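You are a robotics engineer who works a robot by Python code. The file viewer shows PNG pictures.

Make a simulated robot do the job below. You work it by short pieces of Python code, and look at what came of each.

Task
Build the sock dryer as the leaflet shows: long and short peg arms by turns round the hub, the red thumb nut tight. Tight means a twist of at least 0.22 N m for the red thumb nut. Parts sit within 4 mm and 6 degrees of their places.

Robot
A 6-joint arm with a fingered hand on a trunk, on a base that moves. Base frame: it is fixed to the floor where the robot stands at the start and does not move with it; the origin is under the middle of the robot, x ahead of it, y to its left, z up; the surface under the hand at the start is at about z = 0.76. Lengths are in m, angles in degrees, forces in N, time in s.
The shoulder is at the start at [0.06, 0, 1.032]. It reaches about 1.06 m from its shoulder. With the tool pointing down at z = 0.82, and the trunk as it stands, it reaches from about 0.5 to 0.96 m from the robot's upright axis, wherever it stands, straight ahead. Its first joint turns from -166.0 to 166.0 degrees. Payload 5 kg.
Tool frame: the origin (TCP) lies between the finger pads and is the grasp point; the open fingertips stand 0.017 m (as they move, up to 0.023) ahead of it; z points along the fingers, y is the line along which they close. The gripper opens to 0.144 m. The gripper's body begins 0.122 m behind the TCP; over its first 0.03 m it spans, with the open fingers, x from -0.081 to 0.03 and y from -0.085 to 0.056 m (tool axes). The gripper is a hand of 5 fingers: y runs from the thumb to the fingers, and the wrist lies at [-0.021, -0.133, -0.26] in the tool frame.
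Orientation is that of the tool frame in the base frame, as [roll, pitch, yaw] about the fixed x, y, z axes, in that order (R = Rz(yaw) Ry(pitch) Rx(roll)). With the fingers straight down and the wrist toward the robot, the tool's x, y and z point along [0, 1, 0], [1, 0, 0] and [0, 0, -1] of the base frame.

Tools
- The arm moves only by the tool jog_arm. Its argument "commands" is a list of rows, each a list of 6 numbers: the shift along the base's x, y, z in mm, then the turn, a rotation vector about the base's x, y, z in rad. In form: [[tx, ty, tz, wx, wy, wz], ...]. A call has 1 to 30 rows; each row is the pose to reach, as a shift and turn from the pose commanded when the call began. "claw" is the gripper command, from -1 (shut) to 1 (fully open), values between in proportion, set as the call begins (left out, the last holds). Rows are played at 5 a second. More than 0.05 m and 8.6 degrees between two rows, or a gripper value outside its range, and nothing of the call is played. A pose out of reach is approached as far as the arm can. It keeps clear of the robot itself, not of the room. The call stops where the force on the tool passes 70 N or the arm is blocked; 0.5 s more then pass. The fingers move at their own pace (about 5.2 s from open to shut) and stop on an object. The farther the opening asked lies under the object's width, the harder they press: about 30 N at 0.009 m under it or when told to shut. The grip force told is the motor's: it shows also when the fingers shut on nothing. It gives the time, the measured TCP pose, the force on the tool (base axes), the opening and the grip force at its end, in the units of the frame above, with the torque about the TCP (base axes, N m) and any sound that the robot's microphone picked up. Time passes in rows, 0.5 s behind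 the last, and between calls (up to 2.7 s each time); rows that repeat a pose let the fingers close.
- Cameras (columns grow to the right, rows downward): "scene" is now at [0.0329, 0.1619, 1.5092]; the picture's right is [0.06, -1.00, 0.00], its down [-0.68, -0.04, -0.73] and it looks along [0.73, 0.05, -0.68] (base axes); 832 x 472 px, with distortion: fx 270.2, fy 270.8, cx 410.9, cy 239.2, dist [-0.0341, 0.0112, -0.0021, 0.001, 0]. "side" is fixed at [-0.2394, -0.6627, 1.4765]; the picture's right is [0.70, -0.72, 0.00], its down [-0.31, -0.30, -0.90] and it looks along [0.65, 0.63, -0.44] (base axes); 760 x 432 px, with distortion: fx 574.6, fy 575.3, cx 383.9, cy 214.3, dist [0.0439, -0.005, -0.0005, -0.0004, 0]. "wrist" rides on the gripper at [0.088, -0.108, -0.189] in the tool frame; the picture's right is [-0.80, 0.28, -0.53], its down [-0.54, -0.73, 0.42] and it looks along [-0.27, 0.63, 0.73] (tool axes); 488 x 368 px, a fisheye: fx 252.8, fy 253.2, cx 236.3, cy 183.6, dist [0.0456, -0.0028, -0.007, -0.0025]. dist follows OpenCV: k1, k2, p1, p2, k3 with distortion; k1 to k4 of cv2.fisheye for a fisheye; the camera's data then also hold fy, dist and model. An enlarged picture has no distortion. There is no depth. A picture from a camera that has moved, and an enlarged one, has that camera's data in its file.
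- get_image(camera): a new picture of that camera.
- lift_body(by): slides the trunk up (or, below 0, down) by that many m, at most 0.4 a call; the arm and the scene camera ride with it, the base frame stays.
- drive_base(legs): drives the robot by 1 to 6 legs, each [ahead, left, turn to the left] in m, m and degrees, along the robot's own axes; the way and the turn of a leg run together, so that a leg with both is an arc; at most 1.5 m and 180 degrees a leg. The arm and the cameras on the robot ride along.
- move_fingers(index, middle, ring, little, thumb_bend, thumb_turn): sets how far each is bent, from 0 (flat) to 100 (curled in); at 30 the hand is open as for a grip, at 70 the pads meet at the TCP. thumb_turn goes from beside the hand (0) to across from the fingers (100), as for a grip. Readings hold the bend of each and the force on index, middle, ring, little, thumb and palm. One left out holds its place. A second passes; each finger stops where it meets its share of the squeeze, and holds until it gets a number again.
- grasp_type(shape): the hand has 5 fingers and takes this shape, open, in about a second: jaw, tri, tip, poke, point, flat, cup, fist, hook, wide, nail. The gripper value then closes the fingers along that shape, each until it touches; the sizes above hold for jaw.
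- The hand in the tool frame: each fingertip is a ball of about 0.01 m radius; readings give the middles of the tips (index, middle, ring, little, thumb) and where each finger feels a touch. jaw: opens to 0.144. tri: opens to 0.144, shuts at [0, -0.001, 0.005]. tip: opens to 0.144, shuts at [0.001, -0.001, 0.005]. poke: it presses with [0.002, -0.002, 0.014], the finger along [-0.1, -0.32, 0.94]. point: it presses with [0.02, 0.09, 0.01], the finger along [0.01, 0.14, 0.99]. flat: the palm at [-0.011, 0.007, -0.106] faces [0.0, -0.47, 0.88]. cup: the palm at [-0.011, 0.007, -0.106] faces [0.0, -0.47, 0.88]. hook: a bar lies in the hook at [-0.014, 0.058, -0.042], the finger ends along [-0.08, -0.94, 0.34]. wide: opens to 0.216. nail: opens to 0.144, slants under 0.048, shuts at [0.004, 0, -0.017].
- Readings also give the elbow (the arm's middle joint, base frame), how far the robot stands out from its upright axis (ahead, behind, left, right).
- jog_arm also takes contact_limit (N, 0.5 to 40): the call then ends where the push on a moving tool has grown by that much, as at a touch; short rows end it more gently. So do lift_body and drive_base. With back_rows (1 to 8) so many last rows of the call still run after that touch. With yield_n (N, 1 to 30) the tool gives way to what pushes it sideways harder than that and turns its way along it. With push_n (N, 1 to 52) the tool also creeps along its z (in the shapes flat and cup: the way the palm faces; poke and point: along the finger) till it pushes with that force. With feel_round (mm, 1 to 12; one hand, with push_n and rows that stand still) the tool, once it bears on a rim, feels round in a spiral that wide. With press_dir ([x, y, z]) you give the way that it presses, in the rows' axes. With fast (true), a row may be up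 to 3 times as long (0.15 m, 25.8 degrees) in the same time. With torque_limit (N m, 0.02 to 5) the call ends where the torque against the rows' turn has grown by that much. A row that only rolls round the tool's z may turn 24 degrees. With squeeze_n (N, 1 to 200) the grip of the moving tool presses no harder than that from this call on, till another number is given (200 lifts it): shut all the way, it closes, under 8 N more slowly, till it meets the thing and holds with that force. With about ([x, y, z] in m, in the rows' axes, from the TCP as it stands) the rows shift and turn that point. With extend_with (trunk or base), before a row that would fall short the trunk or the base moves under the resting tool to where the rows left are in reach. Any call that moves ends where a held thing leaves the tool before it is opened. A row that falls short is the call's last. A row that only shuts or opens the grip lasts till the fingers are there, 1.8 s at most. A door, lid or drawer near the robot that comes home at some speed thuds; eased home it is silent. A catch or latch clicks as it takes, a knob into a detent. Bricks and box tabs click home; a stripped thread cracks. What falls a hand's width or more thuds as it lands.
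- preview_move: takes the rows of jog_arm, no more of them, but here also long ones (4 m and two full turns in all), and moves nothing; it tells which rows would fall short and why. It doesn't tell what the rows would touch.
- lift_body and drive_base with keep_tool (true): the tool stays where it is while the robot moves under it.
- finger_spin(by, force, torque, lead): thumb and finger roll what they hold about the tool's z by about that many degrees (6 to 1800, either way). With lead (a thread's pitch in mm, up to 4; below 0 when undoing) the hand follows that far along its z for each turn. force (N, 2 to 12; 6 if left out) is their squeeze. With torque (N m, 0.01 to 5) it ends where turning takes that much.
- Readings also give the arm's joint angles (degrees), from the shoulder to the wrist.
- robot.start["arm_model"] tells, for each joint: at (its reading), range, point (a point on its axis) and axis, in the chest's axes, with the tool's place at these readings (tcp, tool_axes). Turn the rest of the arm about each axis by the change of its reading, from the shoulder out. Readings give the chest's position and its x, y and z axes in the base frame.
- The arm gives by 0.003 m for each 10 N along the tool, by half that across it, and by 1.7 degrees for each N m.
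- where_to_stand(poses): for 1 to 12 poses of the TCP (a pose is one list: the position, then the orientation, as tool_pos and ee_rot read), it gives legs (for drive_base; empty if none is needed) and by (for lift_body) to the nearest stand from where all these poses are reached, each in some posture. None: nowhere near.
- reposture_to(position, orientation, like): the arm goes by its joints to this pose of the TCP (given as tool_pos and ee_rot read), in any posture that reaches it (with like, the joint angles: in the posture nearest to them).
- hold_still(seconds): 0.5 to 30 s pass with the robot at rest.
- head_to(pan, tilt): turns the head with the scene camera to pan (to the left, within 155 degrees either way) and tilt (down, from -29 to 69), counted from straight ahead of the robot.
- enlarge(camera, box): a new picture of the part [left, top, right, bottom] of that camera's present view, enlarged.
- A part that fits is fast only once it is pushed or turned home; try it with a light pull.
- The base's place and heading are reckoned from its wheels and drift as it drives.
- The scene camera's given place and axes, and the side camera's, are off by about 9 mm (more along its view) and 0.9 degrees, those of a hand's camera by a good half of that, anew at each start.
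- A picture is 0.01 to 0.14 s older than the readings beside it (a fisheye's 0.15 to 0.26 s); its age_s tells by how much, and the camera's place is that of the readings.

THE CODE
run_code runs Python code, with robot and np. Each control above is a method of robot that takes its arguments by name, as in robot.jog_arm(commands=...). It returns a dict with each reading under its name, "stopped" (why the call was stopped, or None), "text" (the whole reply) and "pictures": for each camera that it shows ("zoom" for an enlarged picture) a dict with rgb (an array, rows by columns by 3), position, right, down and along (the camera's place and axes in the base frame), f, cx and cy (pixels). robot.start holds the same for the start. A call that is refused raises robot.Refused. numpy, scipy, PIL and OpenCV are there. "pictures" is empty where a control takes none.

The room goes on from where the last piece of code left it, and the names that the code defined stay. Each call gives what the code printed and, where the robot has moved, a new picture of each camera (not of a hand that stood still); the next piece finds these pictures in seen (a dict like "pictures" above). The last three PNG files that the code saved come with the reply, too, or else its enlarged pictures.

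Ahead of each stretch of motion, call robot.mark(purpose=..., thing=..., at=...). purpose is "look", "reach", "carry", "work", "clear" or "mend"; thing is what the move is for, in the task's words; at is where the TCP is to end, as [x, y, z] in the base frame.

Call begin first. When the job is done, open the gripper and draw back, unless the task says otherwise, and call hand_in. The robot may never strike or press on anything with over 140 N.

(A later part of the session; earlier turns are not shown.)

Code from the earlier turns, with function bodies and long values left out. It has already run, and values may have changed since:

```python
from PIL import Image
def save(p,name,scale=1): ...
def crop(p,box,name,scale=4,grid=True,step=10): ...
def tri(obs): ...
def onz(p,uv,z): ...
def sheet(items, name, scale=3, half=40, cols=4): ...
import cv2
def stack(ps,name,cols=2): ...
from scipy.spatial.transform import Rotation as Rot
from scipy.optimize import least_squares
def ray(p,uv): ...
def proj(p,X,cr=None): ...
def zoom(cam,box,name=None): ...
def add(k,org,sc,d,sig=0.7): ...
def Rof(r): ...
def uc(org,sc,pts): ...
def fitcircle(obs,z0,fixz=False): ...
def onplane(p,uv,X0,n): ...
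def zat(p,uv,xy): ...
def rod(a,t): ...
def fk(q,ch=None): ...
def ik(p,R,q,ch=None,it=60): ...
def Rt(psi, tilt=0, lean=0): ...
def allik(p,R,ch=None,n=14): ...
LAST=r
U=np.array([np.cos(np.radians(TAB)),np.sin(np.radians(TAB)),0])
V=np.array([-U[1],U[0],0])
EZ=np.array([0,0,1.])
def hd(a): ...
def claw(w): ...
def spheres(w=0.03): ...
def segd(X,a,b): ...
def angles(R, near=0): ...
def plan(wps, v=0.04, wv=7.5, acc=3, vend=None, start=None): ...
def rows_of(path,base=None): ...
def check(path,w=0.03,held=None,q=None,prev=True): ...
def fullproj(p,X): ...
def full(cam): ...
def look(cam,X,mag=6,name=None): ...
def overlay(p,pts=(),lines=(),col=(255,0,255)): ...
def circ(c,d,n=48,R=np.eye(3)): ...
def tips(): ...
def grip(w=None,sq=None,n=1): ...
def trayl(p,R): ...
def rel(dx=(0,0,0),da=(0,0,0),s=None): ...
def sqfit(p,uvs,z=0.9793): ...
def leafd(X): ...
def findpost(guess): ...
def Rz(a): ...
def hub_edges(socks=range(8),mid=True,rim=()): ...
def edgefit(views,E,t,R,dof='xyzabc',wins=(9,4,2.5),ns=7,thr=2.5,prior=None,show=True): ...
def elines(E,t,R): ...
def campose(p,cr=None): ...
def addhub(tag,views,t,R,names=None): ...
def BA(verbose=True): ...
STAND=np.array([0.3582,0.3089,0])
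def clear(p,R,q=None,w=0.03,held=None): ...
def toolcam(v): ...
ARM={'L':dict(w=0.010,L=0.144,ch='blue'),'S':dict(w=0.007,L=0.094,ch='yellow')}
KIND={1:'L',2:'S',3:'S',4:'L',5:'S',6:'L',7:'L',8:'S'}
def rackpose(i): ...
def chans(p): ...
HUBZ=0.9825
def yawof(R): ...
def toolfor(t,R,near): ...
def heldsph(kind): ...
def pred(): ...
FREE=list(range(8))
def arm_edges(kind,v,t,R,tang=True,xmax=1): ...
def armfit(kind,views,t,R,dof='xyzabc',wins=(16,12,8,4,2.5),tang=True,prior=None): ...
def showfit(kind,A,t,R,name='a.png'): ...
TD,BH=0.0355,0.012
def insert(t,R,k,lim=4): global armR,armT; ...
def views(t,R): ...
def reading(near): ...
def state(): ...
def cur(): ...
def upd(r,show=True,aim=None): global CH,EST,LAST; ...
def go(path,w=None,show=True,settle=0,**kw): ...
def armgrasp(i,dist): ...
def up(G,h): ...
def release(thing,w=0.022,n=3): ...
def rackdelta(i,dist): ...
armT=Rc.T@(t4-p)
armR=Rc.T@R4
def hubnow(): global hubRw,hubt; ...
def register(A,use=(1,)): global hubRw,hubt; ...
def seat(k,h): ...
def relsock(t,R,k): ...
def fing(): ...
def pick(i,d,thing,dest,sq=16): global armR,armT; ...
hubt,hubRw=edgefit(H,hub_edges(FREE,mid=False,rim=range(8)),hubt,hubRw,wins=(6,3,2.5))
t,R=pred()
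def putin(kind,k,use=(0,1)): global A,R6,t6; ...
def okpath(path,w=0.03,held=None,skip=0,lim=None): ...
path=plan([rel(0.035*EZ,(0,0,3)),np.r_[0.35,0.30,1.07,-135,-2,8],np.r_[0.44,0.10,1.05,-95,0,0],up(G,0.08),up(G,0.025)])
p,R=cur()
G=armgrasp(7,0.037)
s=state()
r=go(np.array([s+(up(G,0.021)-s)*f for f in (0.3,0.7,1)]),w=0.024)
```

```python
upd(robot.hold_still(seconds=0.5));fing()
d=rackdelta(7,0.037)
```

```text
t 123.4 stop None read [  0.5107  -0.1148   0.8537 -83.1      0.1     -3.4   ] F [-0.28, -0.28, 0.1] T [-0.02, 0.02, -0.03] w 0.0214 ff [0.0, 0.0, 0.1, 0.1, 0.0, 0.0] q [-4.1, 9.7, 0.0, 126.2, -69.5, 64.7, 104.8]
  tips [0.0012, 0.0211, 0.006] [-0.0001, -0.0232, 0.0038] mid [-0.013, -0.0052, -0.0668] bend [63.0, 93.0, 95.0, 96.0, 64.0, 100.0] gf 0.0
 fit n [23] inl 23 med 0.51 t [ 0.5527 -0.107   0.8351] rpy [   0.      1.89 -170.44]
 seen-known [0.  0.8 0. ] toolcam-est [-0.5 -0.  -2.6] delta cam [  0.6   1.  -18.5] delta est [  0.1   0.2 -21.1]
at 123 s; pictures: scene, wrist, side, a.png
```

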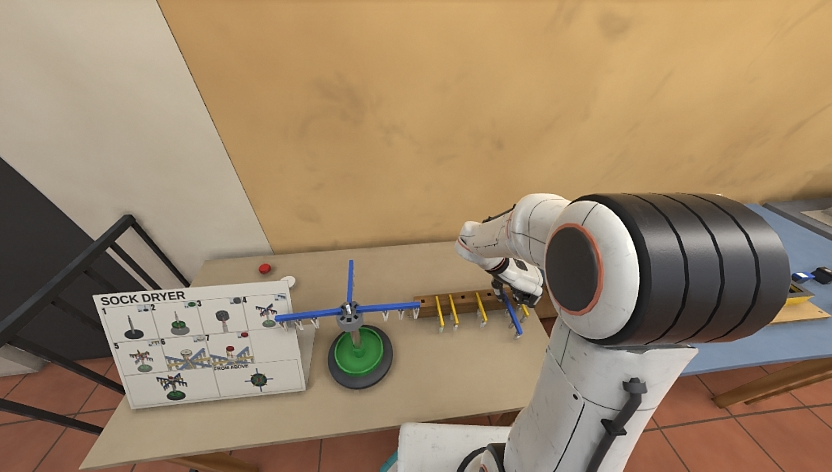

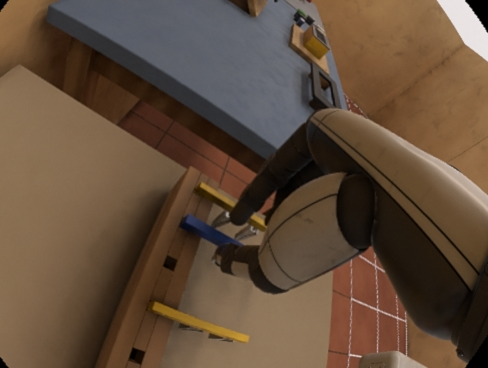

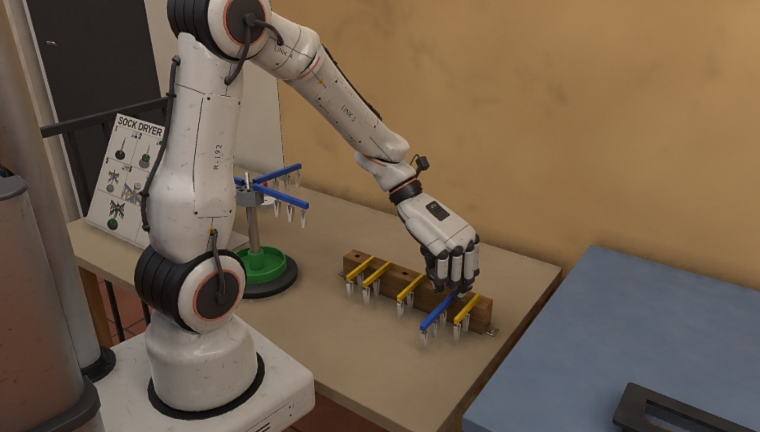

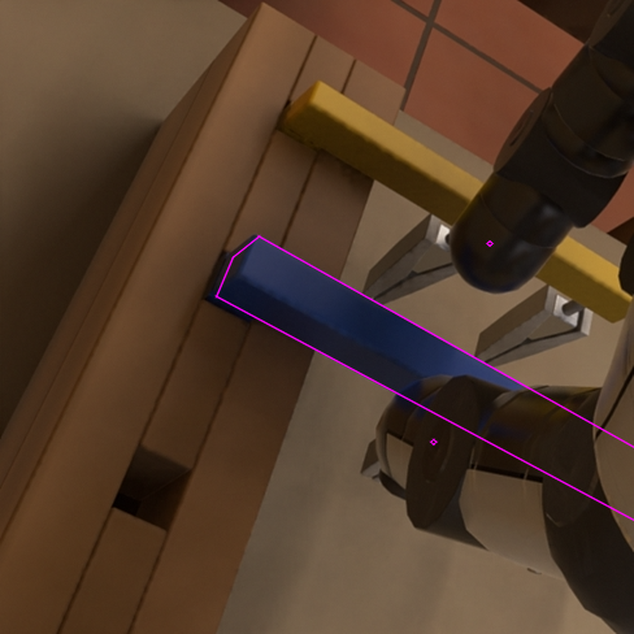

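```python
t4,R4,A=pick(7,d,'long peg arm',STAND+0.057*hd(189.5)+0.995*EZ)
def hubnow():
    global hubt,hubRw
    H=[look(c_,STAND+HUBZ*EZ,6) for c_ in ['scene','side']]
    hubt,hubRw=edgefit(H,hub_edges(FREE,mid=False,rim=range(8)),hubt,hubRw,wins=(6,3,2.5));return H
H=hubnow()
def hover(k,near):
    t,R=seat(k,0.007);return toolfor(t+R[:,0]*0.003,R,near)
G=hover(4,-80);print(G)
assert np.abs(armT-[0.042,-0.001,-0.0025]).max()<0.003 and np.abs(G[3:]-[-83,-3,-4]).max()<4
path=plan([rel([0,0,0.06]),np.r_[0.46,0.03,1.06,G[3:]],np.r_[0.34,0.22,1.08,G[3:]],np.r_[G[:3]+0.008*hd(190)-0.012*V+0.016*EZ,G[3:]],G],v=0.035)
okpath(path,0.01,heldsph('L'),lim=3)
r=go(path,settle=2);fing()
t,R=pred();A=views(t,R)
stack(A,'b.png',2)
```

```text
t 125.1 stop None read [  0.5123  -0.1154   0.833  -83.1      0.1     -3.4   ] F [0.3, -0.2, -0.2] T [0.0, 0.03, 0.0] w 0.0243 ff [0.0, 0.0, 0.0, 0.0, 0.0, 0.0] q [-4.1, 12.2, 0.0, 126.6, -70.5, 62.5, 108.4]
  tips [0.0039, 0.021, 0.0048] [-0.0001, -0.0232, 0.0038] mid [-0.0163, -0.005, -0.0666] bend [64.0, 93.0, 95.0, 96.0, 64.0, 100.0] gf 0.2
Traceback (most recent call last):
  File "code68", line 2, in <module>
    t4,R4,A=pick(7,d,'long peg arm',STAND+0.057*hd(189.5)+0.995*EZ)
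            ~~~~^^^^^^^^^^^^^^^^^^^^^^^^^^^^^^^^^^^^^^^^^^^^^^^^^^^
  File "code57", line 6, in pick
    assert not r['stopped'] and max(r['finger forces'])<2 and abs(r['fingertips'][0][0]-r['fingertips'][4][0])<0.0035
           ^^^^^^^^^^^^^^^^^^^^^^^^^^^^^^^^^^^^^^^^^^^^^^^^^^^^^^^^^^^^^^^^^^^^^^^^^^^^^^^^^^^^^^^^^^^^^^^^^^^^^^^^^^
AssertionError
at 125 s; pictures: scene, wrist, side
```

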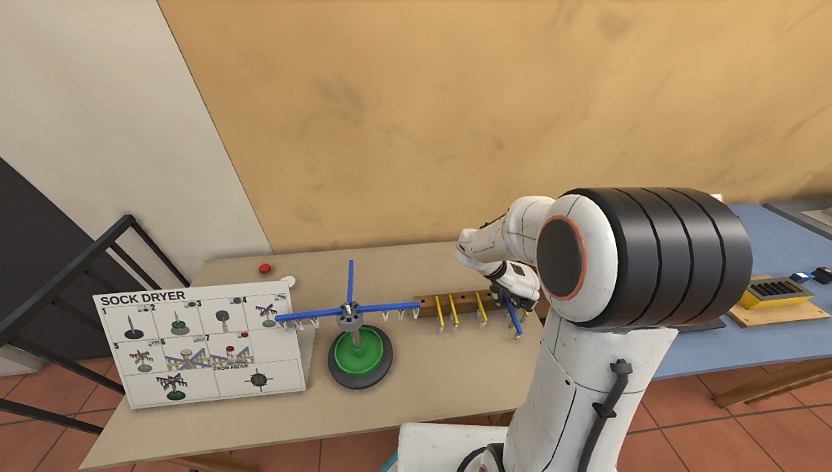

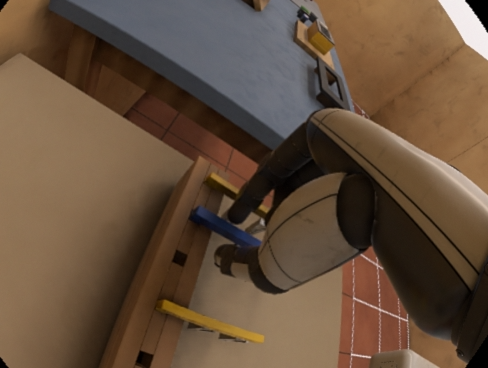

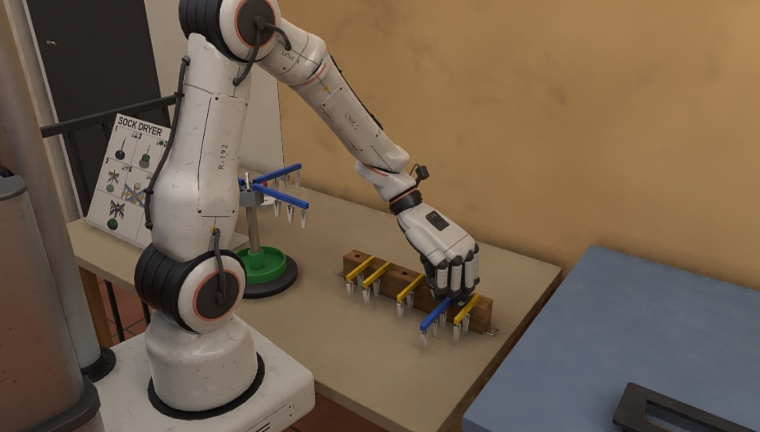

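```python
r=upd(robot.move_fingers(middle=100));fing()
def close_lift(i,thing,dest,sq=16,shift=np.zeros(3),n=4):
    global armT,armR
    t,R=rackpose(i)
    assert abs(LAST['fingertips'][0][0]-LAST['fingertips'][4][0])<0.0035
    r=go(np.array([rel(shift*min(1,(j+1)/3)) for j in range(n)]),w=0,squeeze_n=sq);fing()
    assert min(r['finger forces'][0],r['finger forces'][4])>6 and abs(LAST['fingertips'][0][0]-LAST['fingertips'][4][0])<0.0045
    robot.mark(purpose='carry',thing=thing,at=np.round(dest,4).tolist())
    p,Rc=cur();armT=Rc.T@(t-p);armR=Rc.T@R
    r=go(plan([rel(R[:,2]*0.03)],v=0.005,acc=1),contact_limit=7);fing()
    t,R=pred();A=[look(c_,t+R@[x_,0,-0.02],m) for c_,m,x_ in [('scene',6,0.06),('side',6,0.06),('wrist',4.5,0.015)]]
    t,R=armfit(KIND[i],A[:2],t,R,tang=False)
    p,Rc=cur();print('in hand before',armT,'now',Rc.T@(t-p));armT=Rc.T@(t-p);armR=Rc.T@R
    showfit(KIND[i],A,t,R)
    return t,R,A
t4,R4,A=close_lift(7,'long peg arm',STAND+0.057*hd(189.5)+0.995*EZ)
def hubnow():
    global hubt,hubRw
    H=[look(c_,STAND+HUBZ*EZ,6) for c_ in ['scene','side']]
    z0=hubt[2];R0_=Rz(yawof(hubRw))
    hubt,hubRw=edgefit(H,hub_edges(FREE,mid=False,rim=range(8)),hubt,hubRw,wins=(6,3,2.5),prior=lambda t,R: np.r_[(t[2]-0.9827)/0.0003,Rot.from_matrix(R@R0_.T).as_rotvec()/0.03]);return H
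H=hubnow()
def hover(k,near):
    t,R=seat(k,0.007);return toolfor(t+R[:,0]*0.003,R,near)
G=hover(4,-80);print(G)
```

```text
t 126.3 stop None read [  0.5124  -0.1154   0.8332 -83.1      0.1     -3.4   ] F [0.12, 0.05, 0.0] T [0.02, 0.0, 0.02] w 0.0301 ff [0.0, 0.0, 0.0, 0.1, 0.0, 0.1] q [-4.1, 12.2, 0.0, 126.6, -70.5, 62.6, 108.4]
  tips [0.0006, 0.0219, 0.0059] [-0.0001, -0.0232, 0.0038] mid [-0.0144, -0.0088, -0.0812] bend [62.0, 100.0, 95.0, 96.0, 64.0, 100.0] gf 0.0
t 128.4 stop None read [  0.5123  -0.1155   0.8331 -83.2      0.1     -3.3   ] F [-0.29, -0.04, 0.22] T [0.0, 0.02, 0.01] w 0.005 ff [15.4, 0.0, 0.0, 0.0, 15.3, 0.1] q [-4.1, 12.2, 0.0, 126.6, -70.5, 62.6, 108.4]
  tips [0.0013, 0.0127, 0.0063] [0.0011, -0.0124, 0.0036] mid [-0.0121, -0.0047, -0.0821] bend [68.0, 100.0, 100.0, 100.0, 69.0, 100.0] gf 16.3
t 130.0 stop None read [  0.5105  -0.1147   0.8634 -83.2      0.1     -3.3   ] F [0.2, -0.1, -1.0] T [0.0, -0.03, 0.02] w 0.005 ff [15.3, 0.0, 0.0, 0.1, 15.3, 0.0] q [-4.1, 8.5, 0.0, 126.0, -69.0, 65.8, 103.2]
  tips [0.0013, 0.0127, 0.0063] [0.0011, -0.0124, 0.0036] mid [-0.0113, -0.0034, -0.0829] bend [68.0, 100.0, 100.0, 100.0, 69.0, 100.0] gf 15.9
 fit n [93, 83] inl 162 med 0.32 t [ 0.5509 -0.1065  0.8672] rpy [   0.81    3.02 -169.84]
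in hand before [ 0.0415 -0.0021 -0.002 ] now [ 0.0408 -0.0034 -0.0041]
 fit n [188, 145] inl 316 med 0.21 t [0.3584 0.3093 0.9827] rpy [0.44 1.63 9.95]
[  0.3011   0.2977   1.0251 -83.2867  -4.63    -2.3891]
at 130 s; pictures: scene, wrist, side, a.png
```

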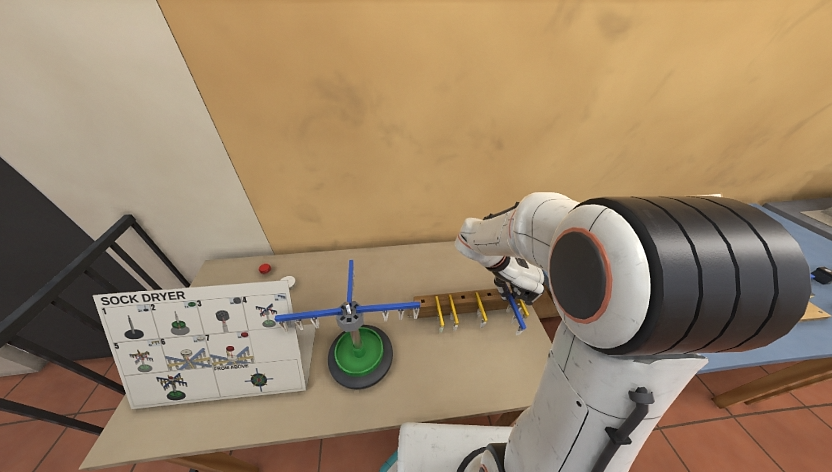

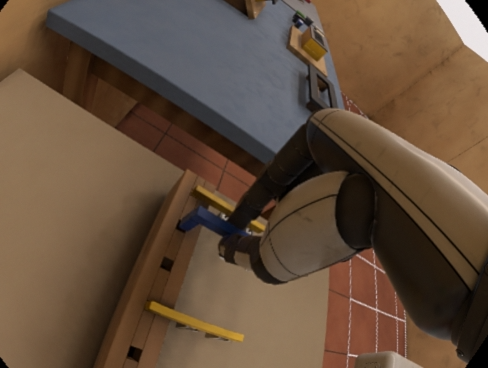

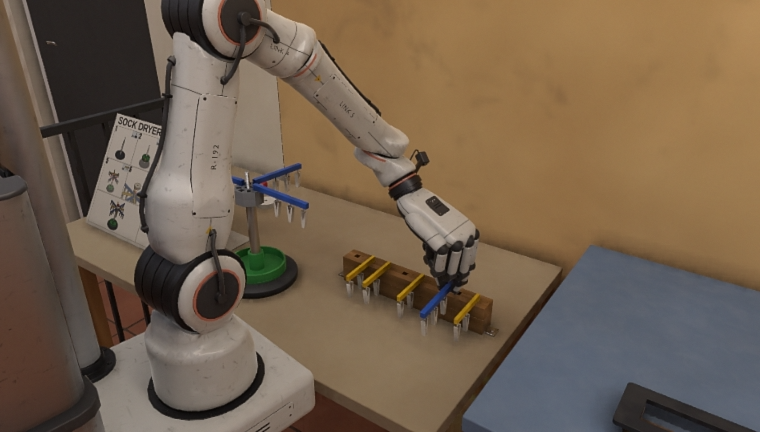

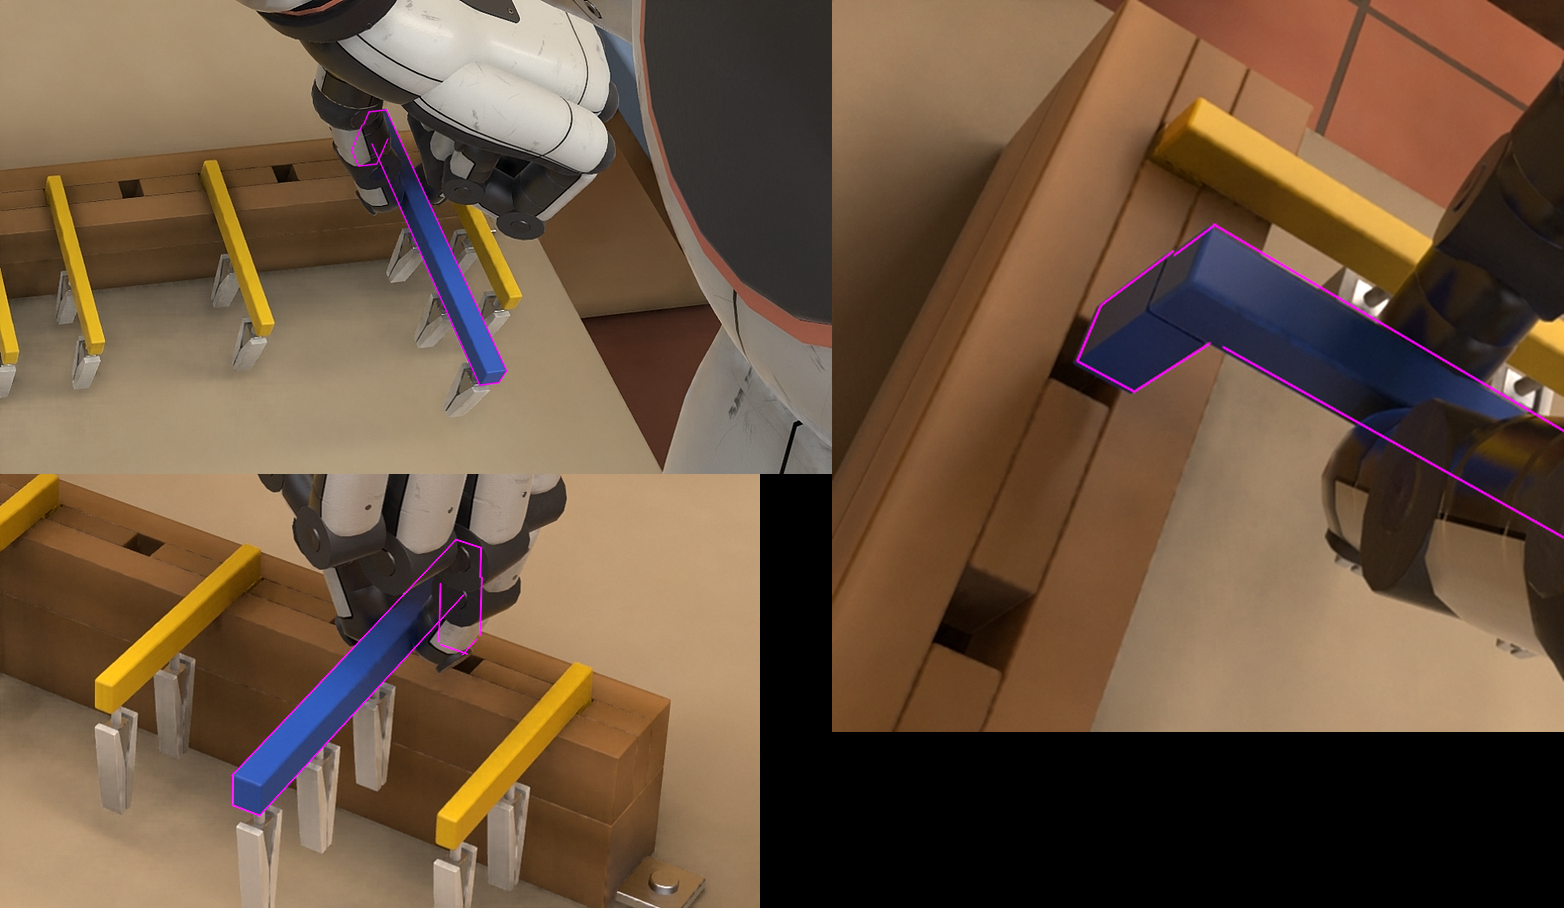

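```python
path=plan([rel([0,0,0.06]),np.r_[0.46,0.03,1.06,G[3:]],np.r_[0.34,0.22,1.08,G[3:]],np.r_[G[:3]+0.008*hd(190)-0.012*V+0.016*EZ,G[3:]],G],v=0.035)
okpath(path,0.01,heldsph('L'),lim=3)
r=go(path,settle=2);fing()
t,R=pred();A=views(t,R)
showfit('L',A,t,R)
```

```text
rows 20 {'post': (6, 19), 'leaf': (145, 19), 'table': (54, 0), 'wall': (226, 3), 'arms': (13, 19), 'hub': (9, 19)} jump 6.7 [-63.   9.   0. 100. -69. 136.  94.] every row is in reach
t 135.1 stop None read [  0.3012   0.297    1.0246 -83.2     -4.8     -2.5   ] F [0.18, 0.26, -0.5] T [0.01, -0.04, -0.01] w 0.005 ff [15.3, 0.1, 0.1, 0.0, 15.4, 0.0] q [-63.0, 8.7, 0.0, 100.0, -69.1, 135.7, 94.1]
  tips [0.0013, 0.0127, 0.0063] [0.0011, -0.0124, 0.0036] mid [-0.0113, -0.0034, -0.0829] bend [68.0, 100.0, 100.0, 100.0, 69.0, 100.0] gf 16.3
at 135 s; pictures: scene, wrist, side, a.png
```

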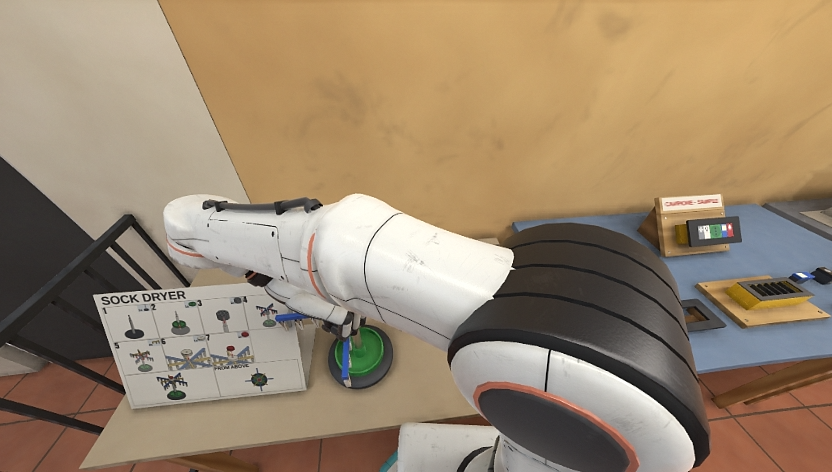

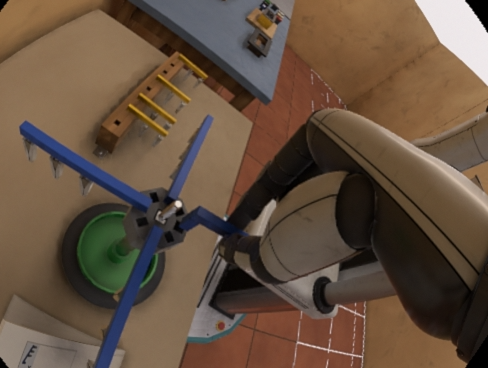

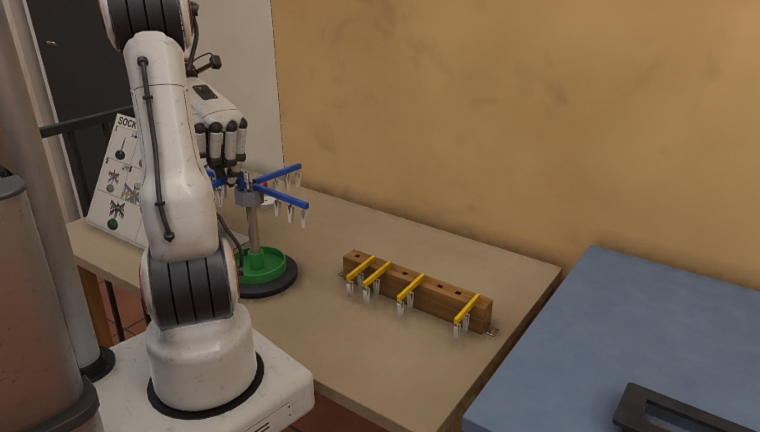

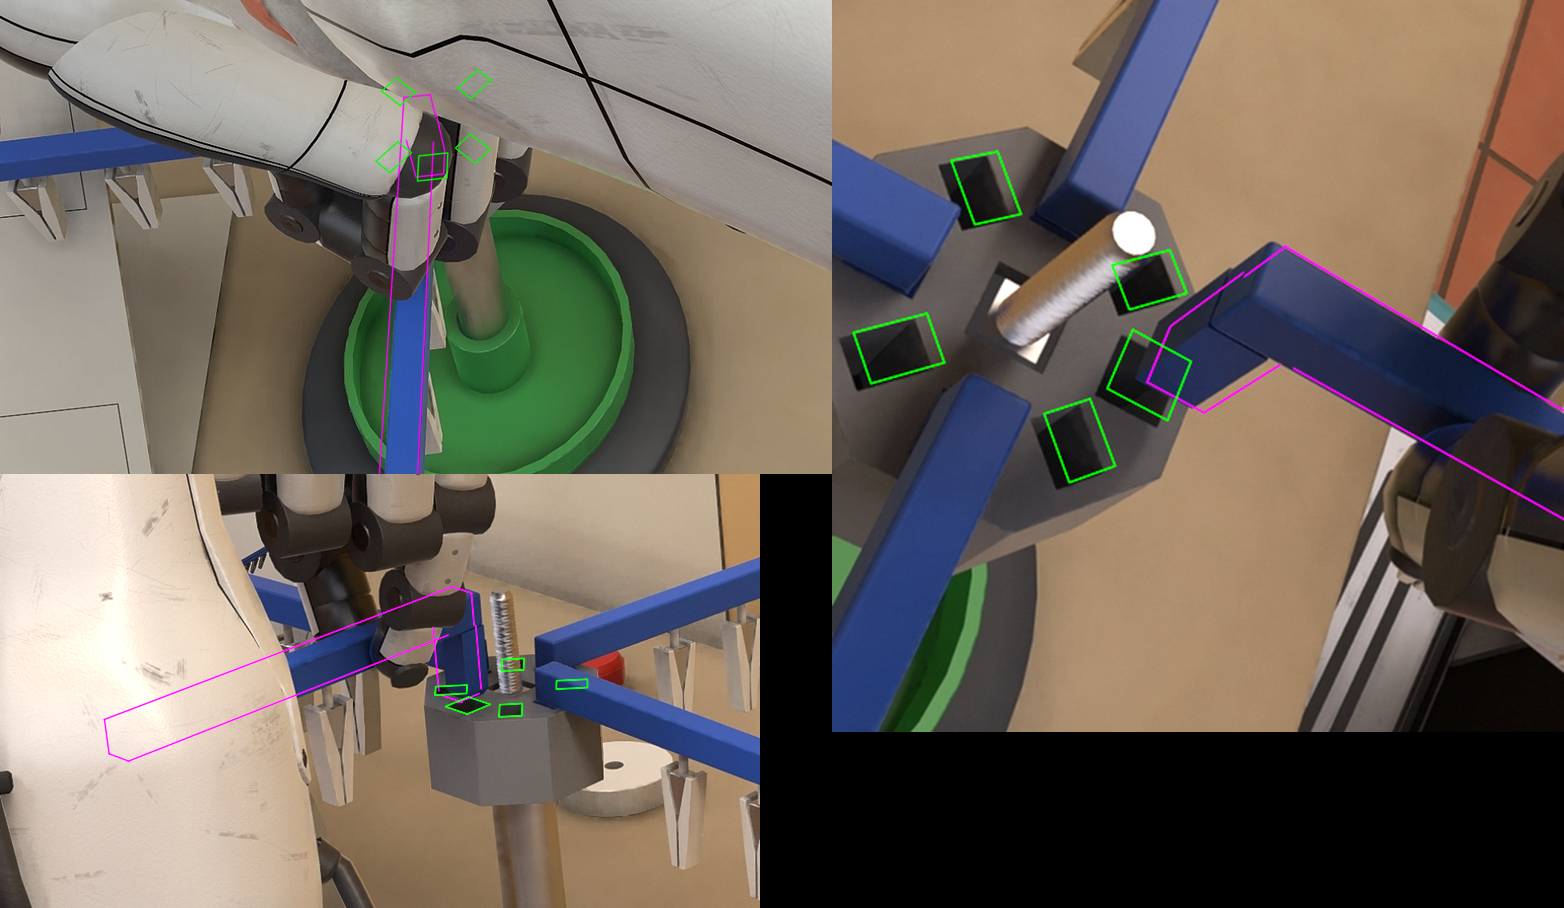

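```python
def regwrist(A):
    # hub pose is known from the fixed cameras just before; place the wrist view on it
    A[2].pop('shift',None)
    tw,Rw=edgefit([A[2]],hub_edges(FREE,mid=False),hubt,hubRw,'xy',wins=(20,10),show=False)
    tw,Rw=edgefit([A[2]],hub_edges(FREE,mid=True,rim=range(8)),tw,hubRw,'xyz',wins=(5,3,2.5),prior=lambda t,R:np.r_[(t[2]-hubt[2])/0.002])
    A[2]['shift']=hubt-tw;print(' wrist shift',(A[2]['shift']*1000).round(1))
regwrist(A)
t6,R6=armfit('L',A,t+0.002*U-0.001*V,R,wins=(12,8,5,4,2.5));relsock(t6,R6,4)
showfit('L',A,t6,R6)
```

```text
fit n [176] inl 159 med 0.47 t [0.3594 0.3116 0.9833] rpy [0.44 1.63 9.95]
 wrist shift [-1.  -2.3 -0.6]
 fit n [41, 49, 37] inl 107 med 0.34 t [0.3419 0.3051 1.0261] rpy [   3.19   -0.75 -169.95]
 tang end vs socket mm [2.18 3.22 7.41] rpy [3.63 0.87 0.11]
at 135 s; pictures: a.png
```

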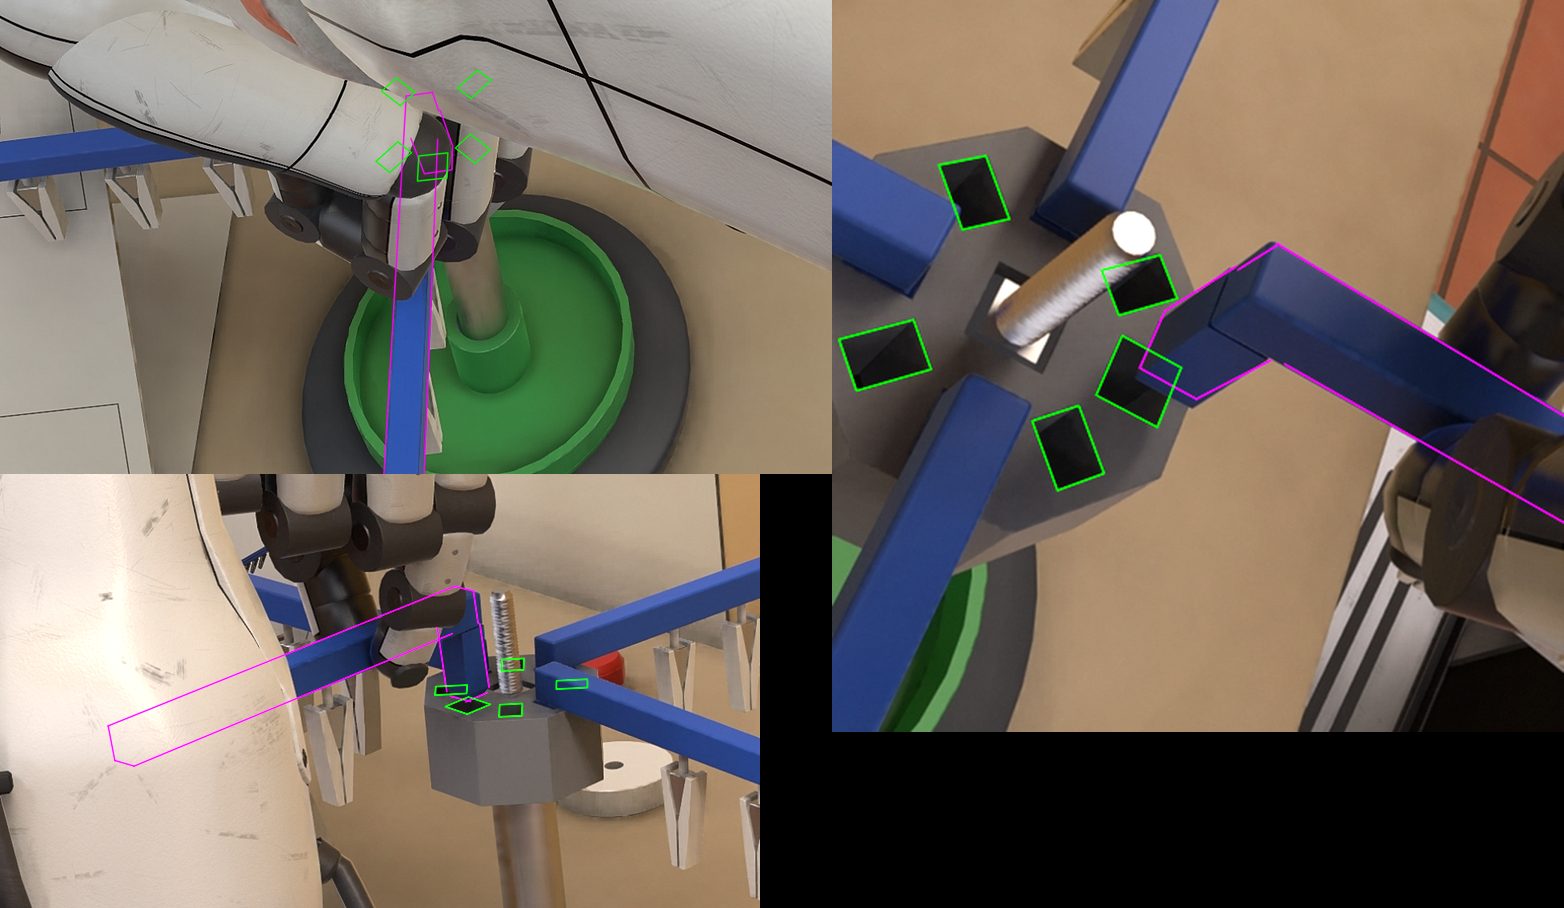

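```python
def tangcrop(A,t,R,name='b.png',gain=(1.6,2.6,2.4)):
    S=Image.new('RGB',(1500,750));out=[]
    for j,(a,half,g_) in enumerate([(A[2],75,gain[2]),(A[1],75,gain[1])]):
        u=proj(a,t+R@[0.005,0,-0.019]).round().astype(int);box=(u[0]-half,u[1]-half,u[0]+half,u[1]+half)
        im=Image.fromarray(np.clip(a['rgb']*g_,0,255).astype(np.uint8)).crop(box).resize((750,750),Image.BICUBIC);S.paste(im,(750*j,0));out.append((box[0]-150*j,box[1]))
    S.save(name);return out
ORG=tangcrop(A,t6,R6)
```

```text
at 135 s; pictures: b.png
```

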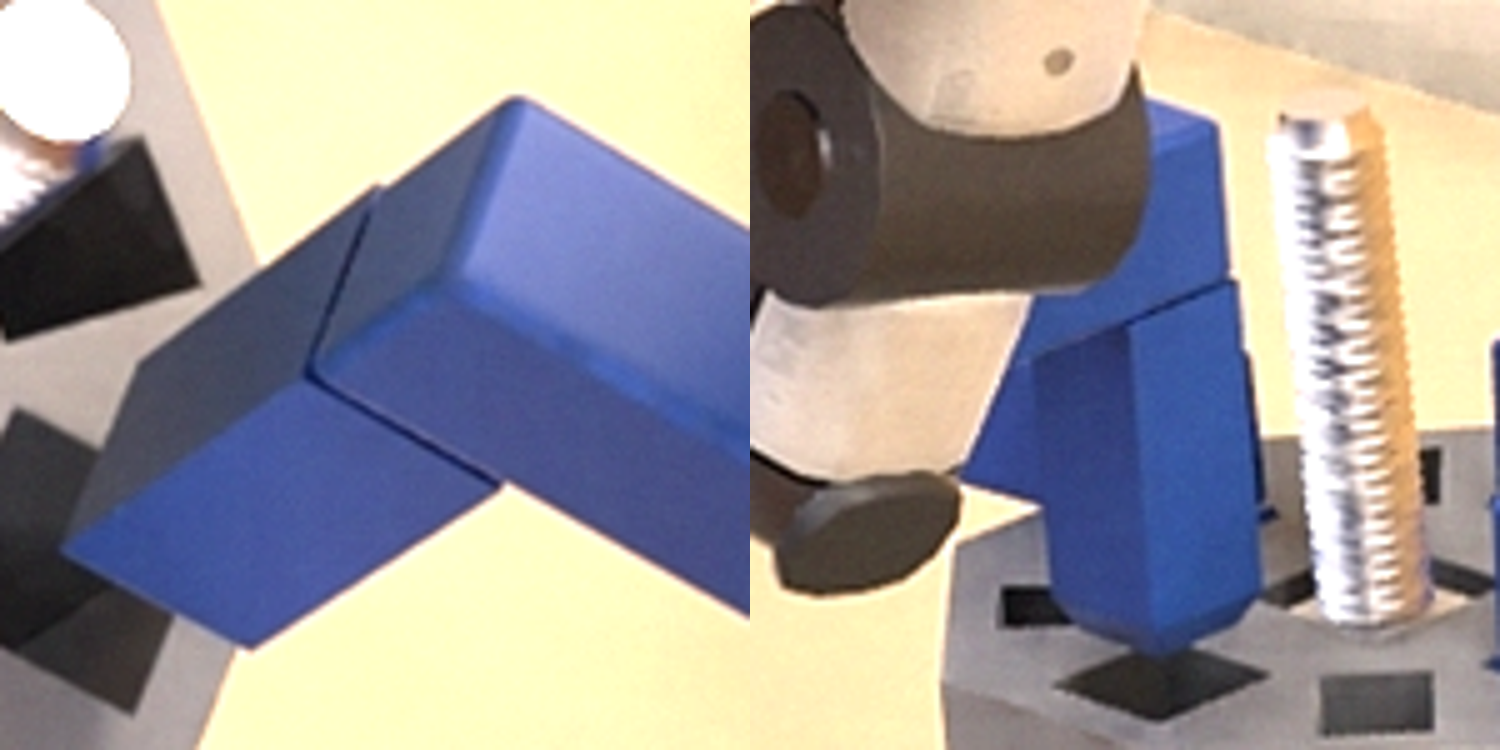

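```python
def cornerfit(kind,A,t,R,wr,sd,views=(0,1,2)):
    w=ARM[kind]['w']/2
    def mp(n): 
        a,b,c=n.split('_');return np.array([0 if b=='in' else 0.01,w if c=='ix' else -w,-TD if a=='b' else -BH])
    C=[(A[2],mp(n),uc(ORG[0],5,u)) for n,u in wr.items()]+[(A[1],mp(n),uc(ORG[1],5,u)) for n,u in sd.items()]
    f=lambda t,R: np.concatenate([proj(a,t+R@X)-u for a,X,u in C])
    s=least_squares(lambda x:np.r_[f(t+x[:3],Rot.from_rotvec(x[3:]).as_matrix()@R),x[3:]/0.03],np.zeros(6),x_scale=[.001]*3+[.03]*3)
    t,R=t+s.x[:3],Rot.from_rotvec(s.x[3:]).as_matrix()@R;print(' corner res',f(t,R).round(1))
    t,R=armfit(kind,[A[i] for i in views],t,R,wins=(8,4,2.5),prior=lambda t,R:np.tile(f(t,R),3));print(' corner res',f(t,R).round(1))
    return t,R,np.abs(f(t,R)).max()
t6,R6,mx=cornerfit('L',A,t6,R6,dict(b_in_th=(60,549),b_out_th=(251,652),b_in_ix=(139,363),t_in_th=(304,376),t_in_ix=(378,184),t_out_th=(502,487)),dict(t_in_ix=(1238,281),t_out_ix=(1128,324),b_in_ix=(1263,592),b_out_ix=(1153,632),b_out_th=(1050,594)))
relsock(t6,R6,4)
def putin(kind,k,use=(0,1,2)):
    global A,t6,R6
    r=insert(t6,R6,k)
    t,R=pred();A=views(t,R)
    if not r['stopped']: FREE.remove(k%8)
    try:
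        regwrist(A);t6,R6=armfit(kind,[A[i] for i in use],t,R,'xyzbc',tang=False,wins=(6,4,2.5));e=relsock(t6,R6,k)
    except Exception as ex: print(ex);t6,R6=t,R
    showfit(kind,A,t6,R6);return r
if mx<2: r=putin('L',4)
```

```text
corner res [-0.6 -0.5 -0.1 -1.5 -1.3 -1.3 -0.6 -0.2 -0.6 -1.6  0.5 -0.8 -2.5 -1.2 -2.  -0.9 -2.   0.3 -1.3  1.5 -1.8  2.4]
 fit n [37, 44, 48] inl 138 med 0.46 t [0.3425 0.3046 1.0256] rpy [  -0.36   -1.44 -169.8 ]
 corner res [-0.4 -0.1 -0.4 -0.3 -0.5 -0.4 -0.3  0.5  0.3 -0.5  0.4  0.6 -3.2 -0.1 -3.   0.1 -2.5  1.3 -2.2  2.5 -2.3  3.2]
 tang end vs socket mm [2.07 1.61 6.89] rpy [0.09 0.19 0.25]
at 135 s; pictures: none, as the robot has not moved
```

```python
E=hub_edges(FREE,mid=False,rim=range(8))
print(hubt);ts,_=edgefit([A[1]],E,hubt,hubRw,'xy',wins=(4,2.5))
tw,Rw=edgefit([A[2]],hub_edges(FREE,mid=True,rim=range(8)),hubt,hubRw,wins=(5,3,2.5))
tw2,Rw2=edgefit([A[2]],hub_edges(FREE,mid=False),hubt,hubRw,'xyc',wins=(5,3,2.5))
print(tri([(A[2],uc(ORG[0],5,(251,652))),(A[1],uc(ORG[1],5,(1050,594)))]),tri([(A[2],uc(ORG[0],5,(139,363))),(A[1],uc(ORG[1],5,(1263,592)))]),tri([(A[2],uc(ORG[0],5,(378,184))),(A[1],uc(ORG[1],5,(1238,281)))]))
print([a['age_s'] for a in A])
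save(overlay(A[2],[],elines(hub_edges(FREE,True,range(8)),hubt,hubRw)),'a.png',2)
crop(overlay(A[1],[],elines(hub_edges(FREE,True,range(8)),hubt,hubRw)),(400,100,640,340),'b.png',4)
```

```text
[0.3584 0.3093 0.9827]
 fit n [129] inl 117 med 0.21 t [0.3587 0.3094 0.9827] rpy [0.44 1.63 9.95]
 fit n [177] inl 152 med 0.35 t [0.3584 0.3093 0.9827] rpy [0.4  1.66 9.71]
 fit n [126] inl 103 med 0.39 t [0.3584 0.3093 0.9827] rpy [0.44 1.63 9.66]
(array([0.3314, 0.3081, 0.9913]), [0.52, 0.52]) (array([0.3428, 0.2997, 0.9904]), [0.53, 0.53]) (array([0.3435, 0.2994, 1.0134]), [0.54, 0.54])
[0.023, 0.026, 0.163]
at 135 s; pictures: a.png, b.png
```

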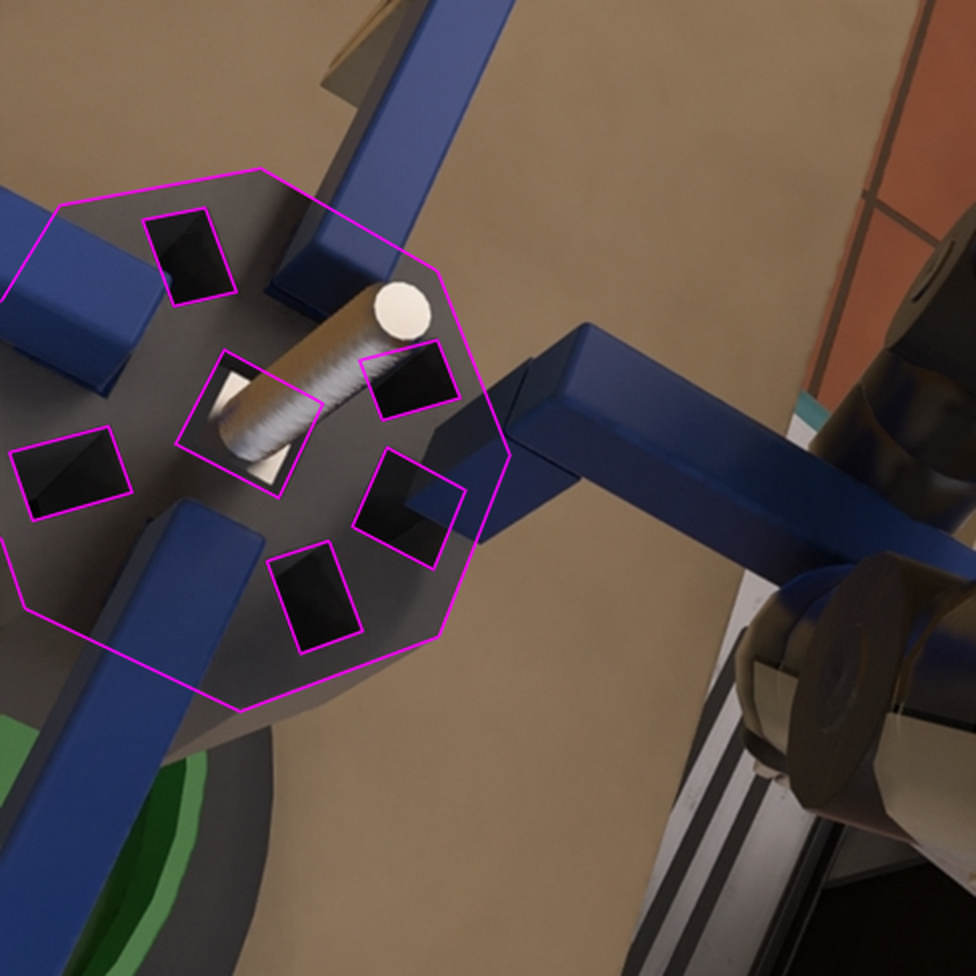

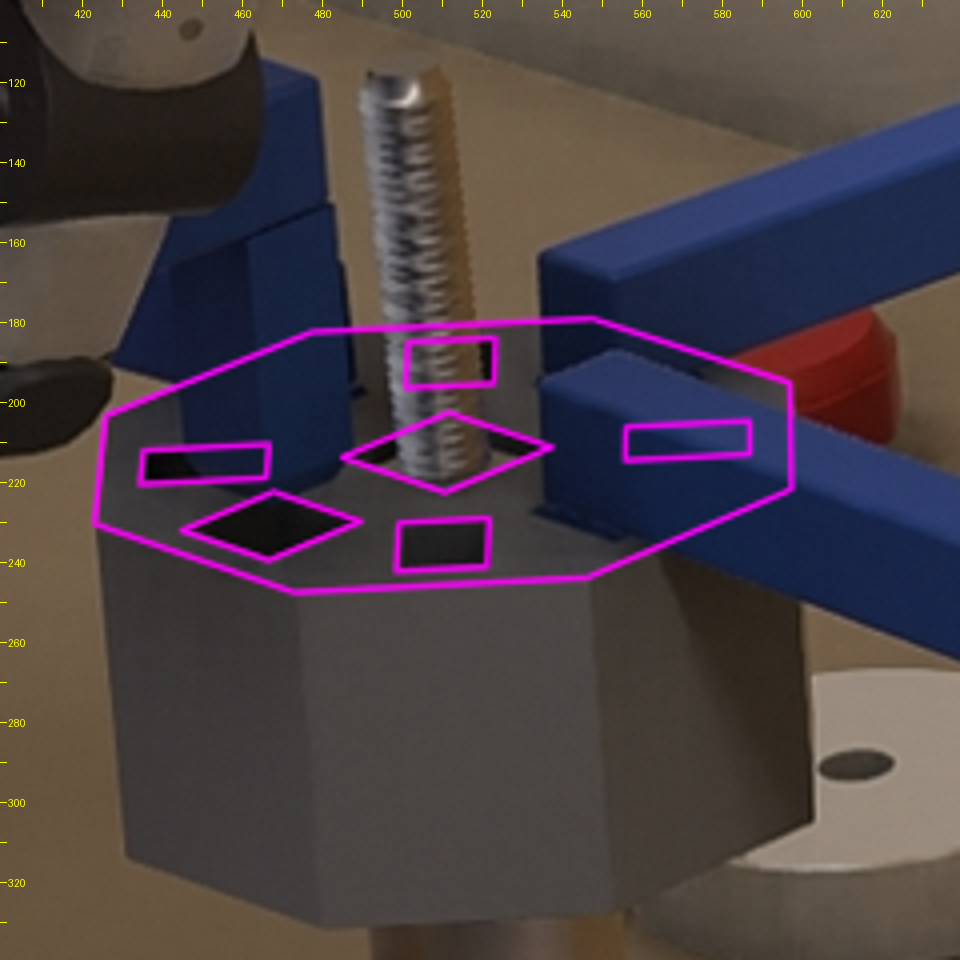

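```python
o,Rc=campose(A[2]);camT=Rc.T@(t6-o);camR=Rc.T@R6
upd(robot.hold_still(seconds=0.5))
A=views(t6,R6)
hubt,_=edgefit([A[1]],E,hubt,hubRw,'xy',wins=(4,2.5))
regwrist(A);o,Rc=campose(A[2]);t6,R6=o+Rc@camT,Rc@camR;relsock(t6,R6,4)
t6,R6=armfit('L',A,t6,R6,wins=(5,3,2.5));relsock(t6,R6,4)
def tangcrop(A,t,R,name='b.png',gain=(1.6,2.6,2.4),kind=None):
    S=Image.new('RGB',(1500,750));out=[]
    for j,(a,half,g_) in enumerate([(A[2],75,gain[2]),(A[1],75,gain[1])]):
        u=proj(a,t+R@[0.005,0,-0.019]).round().astype(int);box=(u[0]-half,u[1]-half,u[0]+half,u[1]+half)
        im=np.array(Image.fromarray(np.clip(a['rgb']*g_,0,255).astype(np.uint8)).crop(box).resize((750,750),Image.BICUBIC))
        if kind:
            w=ARM[kind]['w']/2
            for X in [[x,y,z] for x in(0,0.01) for y in(-w,w) for z in(-BH,-TD)]:
                q=(proj(a,t+R@X)-box[:2]+0.5)*5-0.5;cv2.circle(im,(int(round(q[0])),int(round(q[1]))),4,(255,0,0),1,cv2.LINE_AA)
        S.paste(Image.fromarray(im),(750*j,0));out.append((box[0]-150*j,box[1]))
    S.save(name);return out
ORG=tangcrop(A,t6,R6,kind='L')
```

```text
t 135.6 stop None read [  0.3012   0.2971   1.0247 -83.2     -4.7     -2.5   ] F [0.13, 0.21, -0.33] T [-0.02, -0.03, 0.01] w 0.005 ff [15.4, 0.0, 0.0, 0.1, 15.4, 0.1] q [-63.1, 8.7, 0.0, 100.0, -69.1, 135.6, 94.1]
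 fit n [134] inl 122 med 0.15 t [0.3587 0.3095 0.9827] rpy [0.44 1.63 9.95]
 fit n [181] inl 161 med 0.47 t [0.3582 0.3113 0.9837] rpy [0.44 1.63 9.95]
 wrist shift [ 0.5 -1.9 -1. ]
 tang end vs socket mm [0.89 1.53 6.58] rpy [0.08 0.22 0.27]
 fit n [39, 63, 47] inl 111 med 0.46 t [0.344  0.3051 1.0252] rpy [  -0.45   -1.75 -169.7 ]
 tang end vs socket mm [0.94 1.44 6.56] rpy [-0.   -0.12  0.35]
at 136 s; pictures: scene, wrist, side, b.png
```

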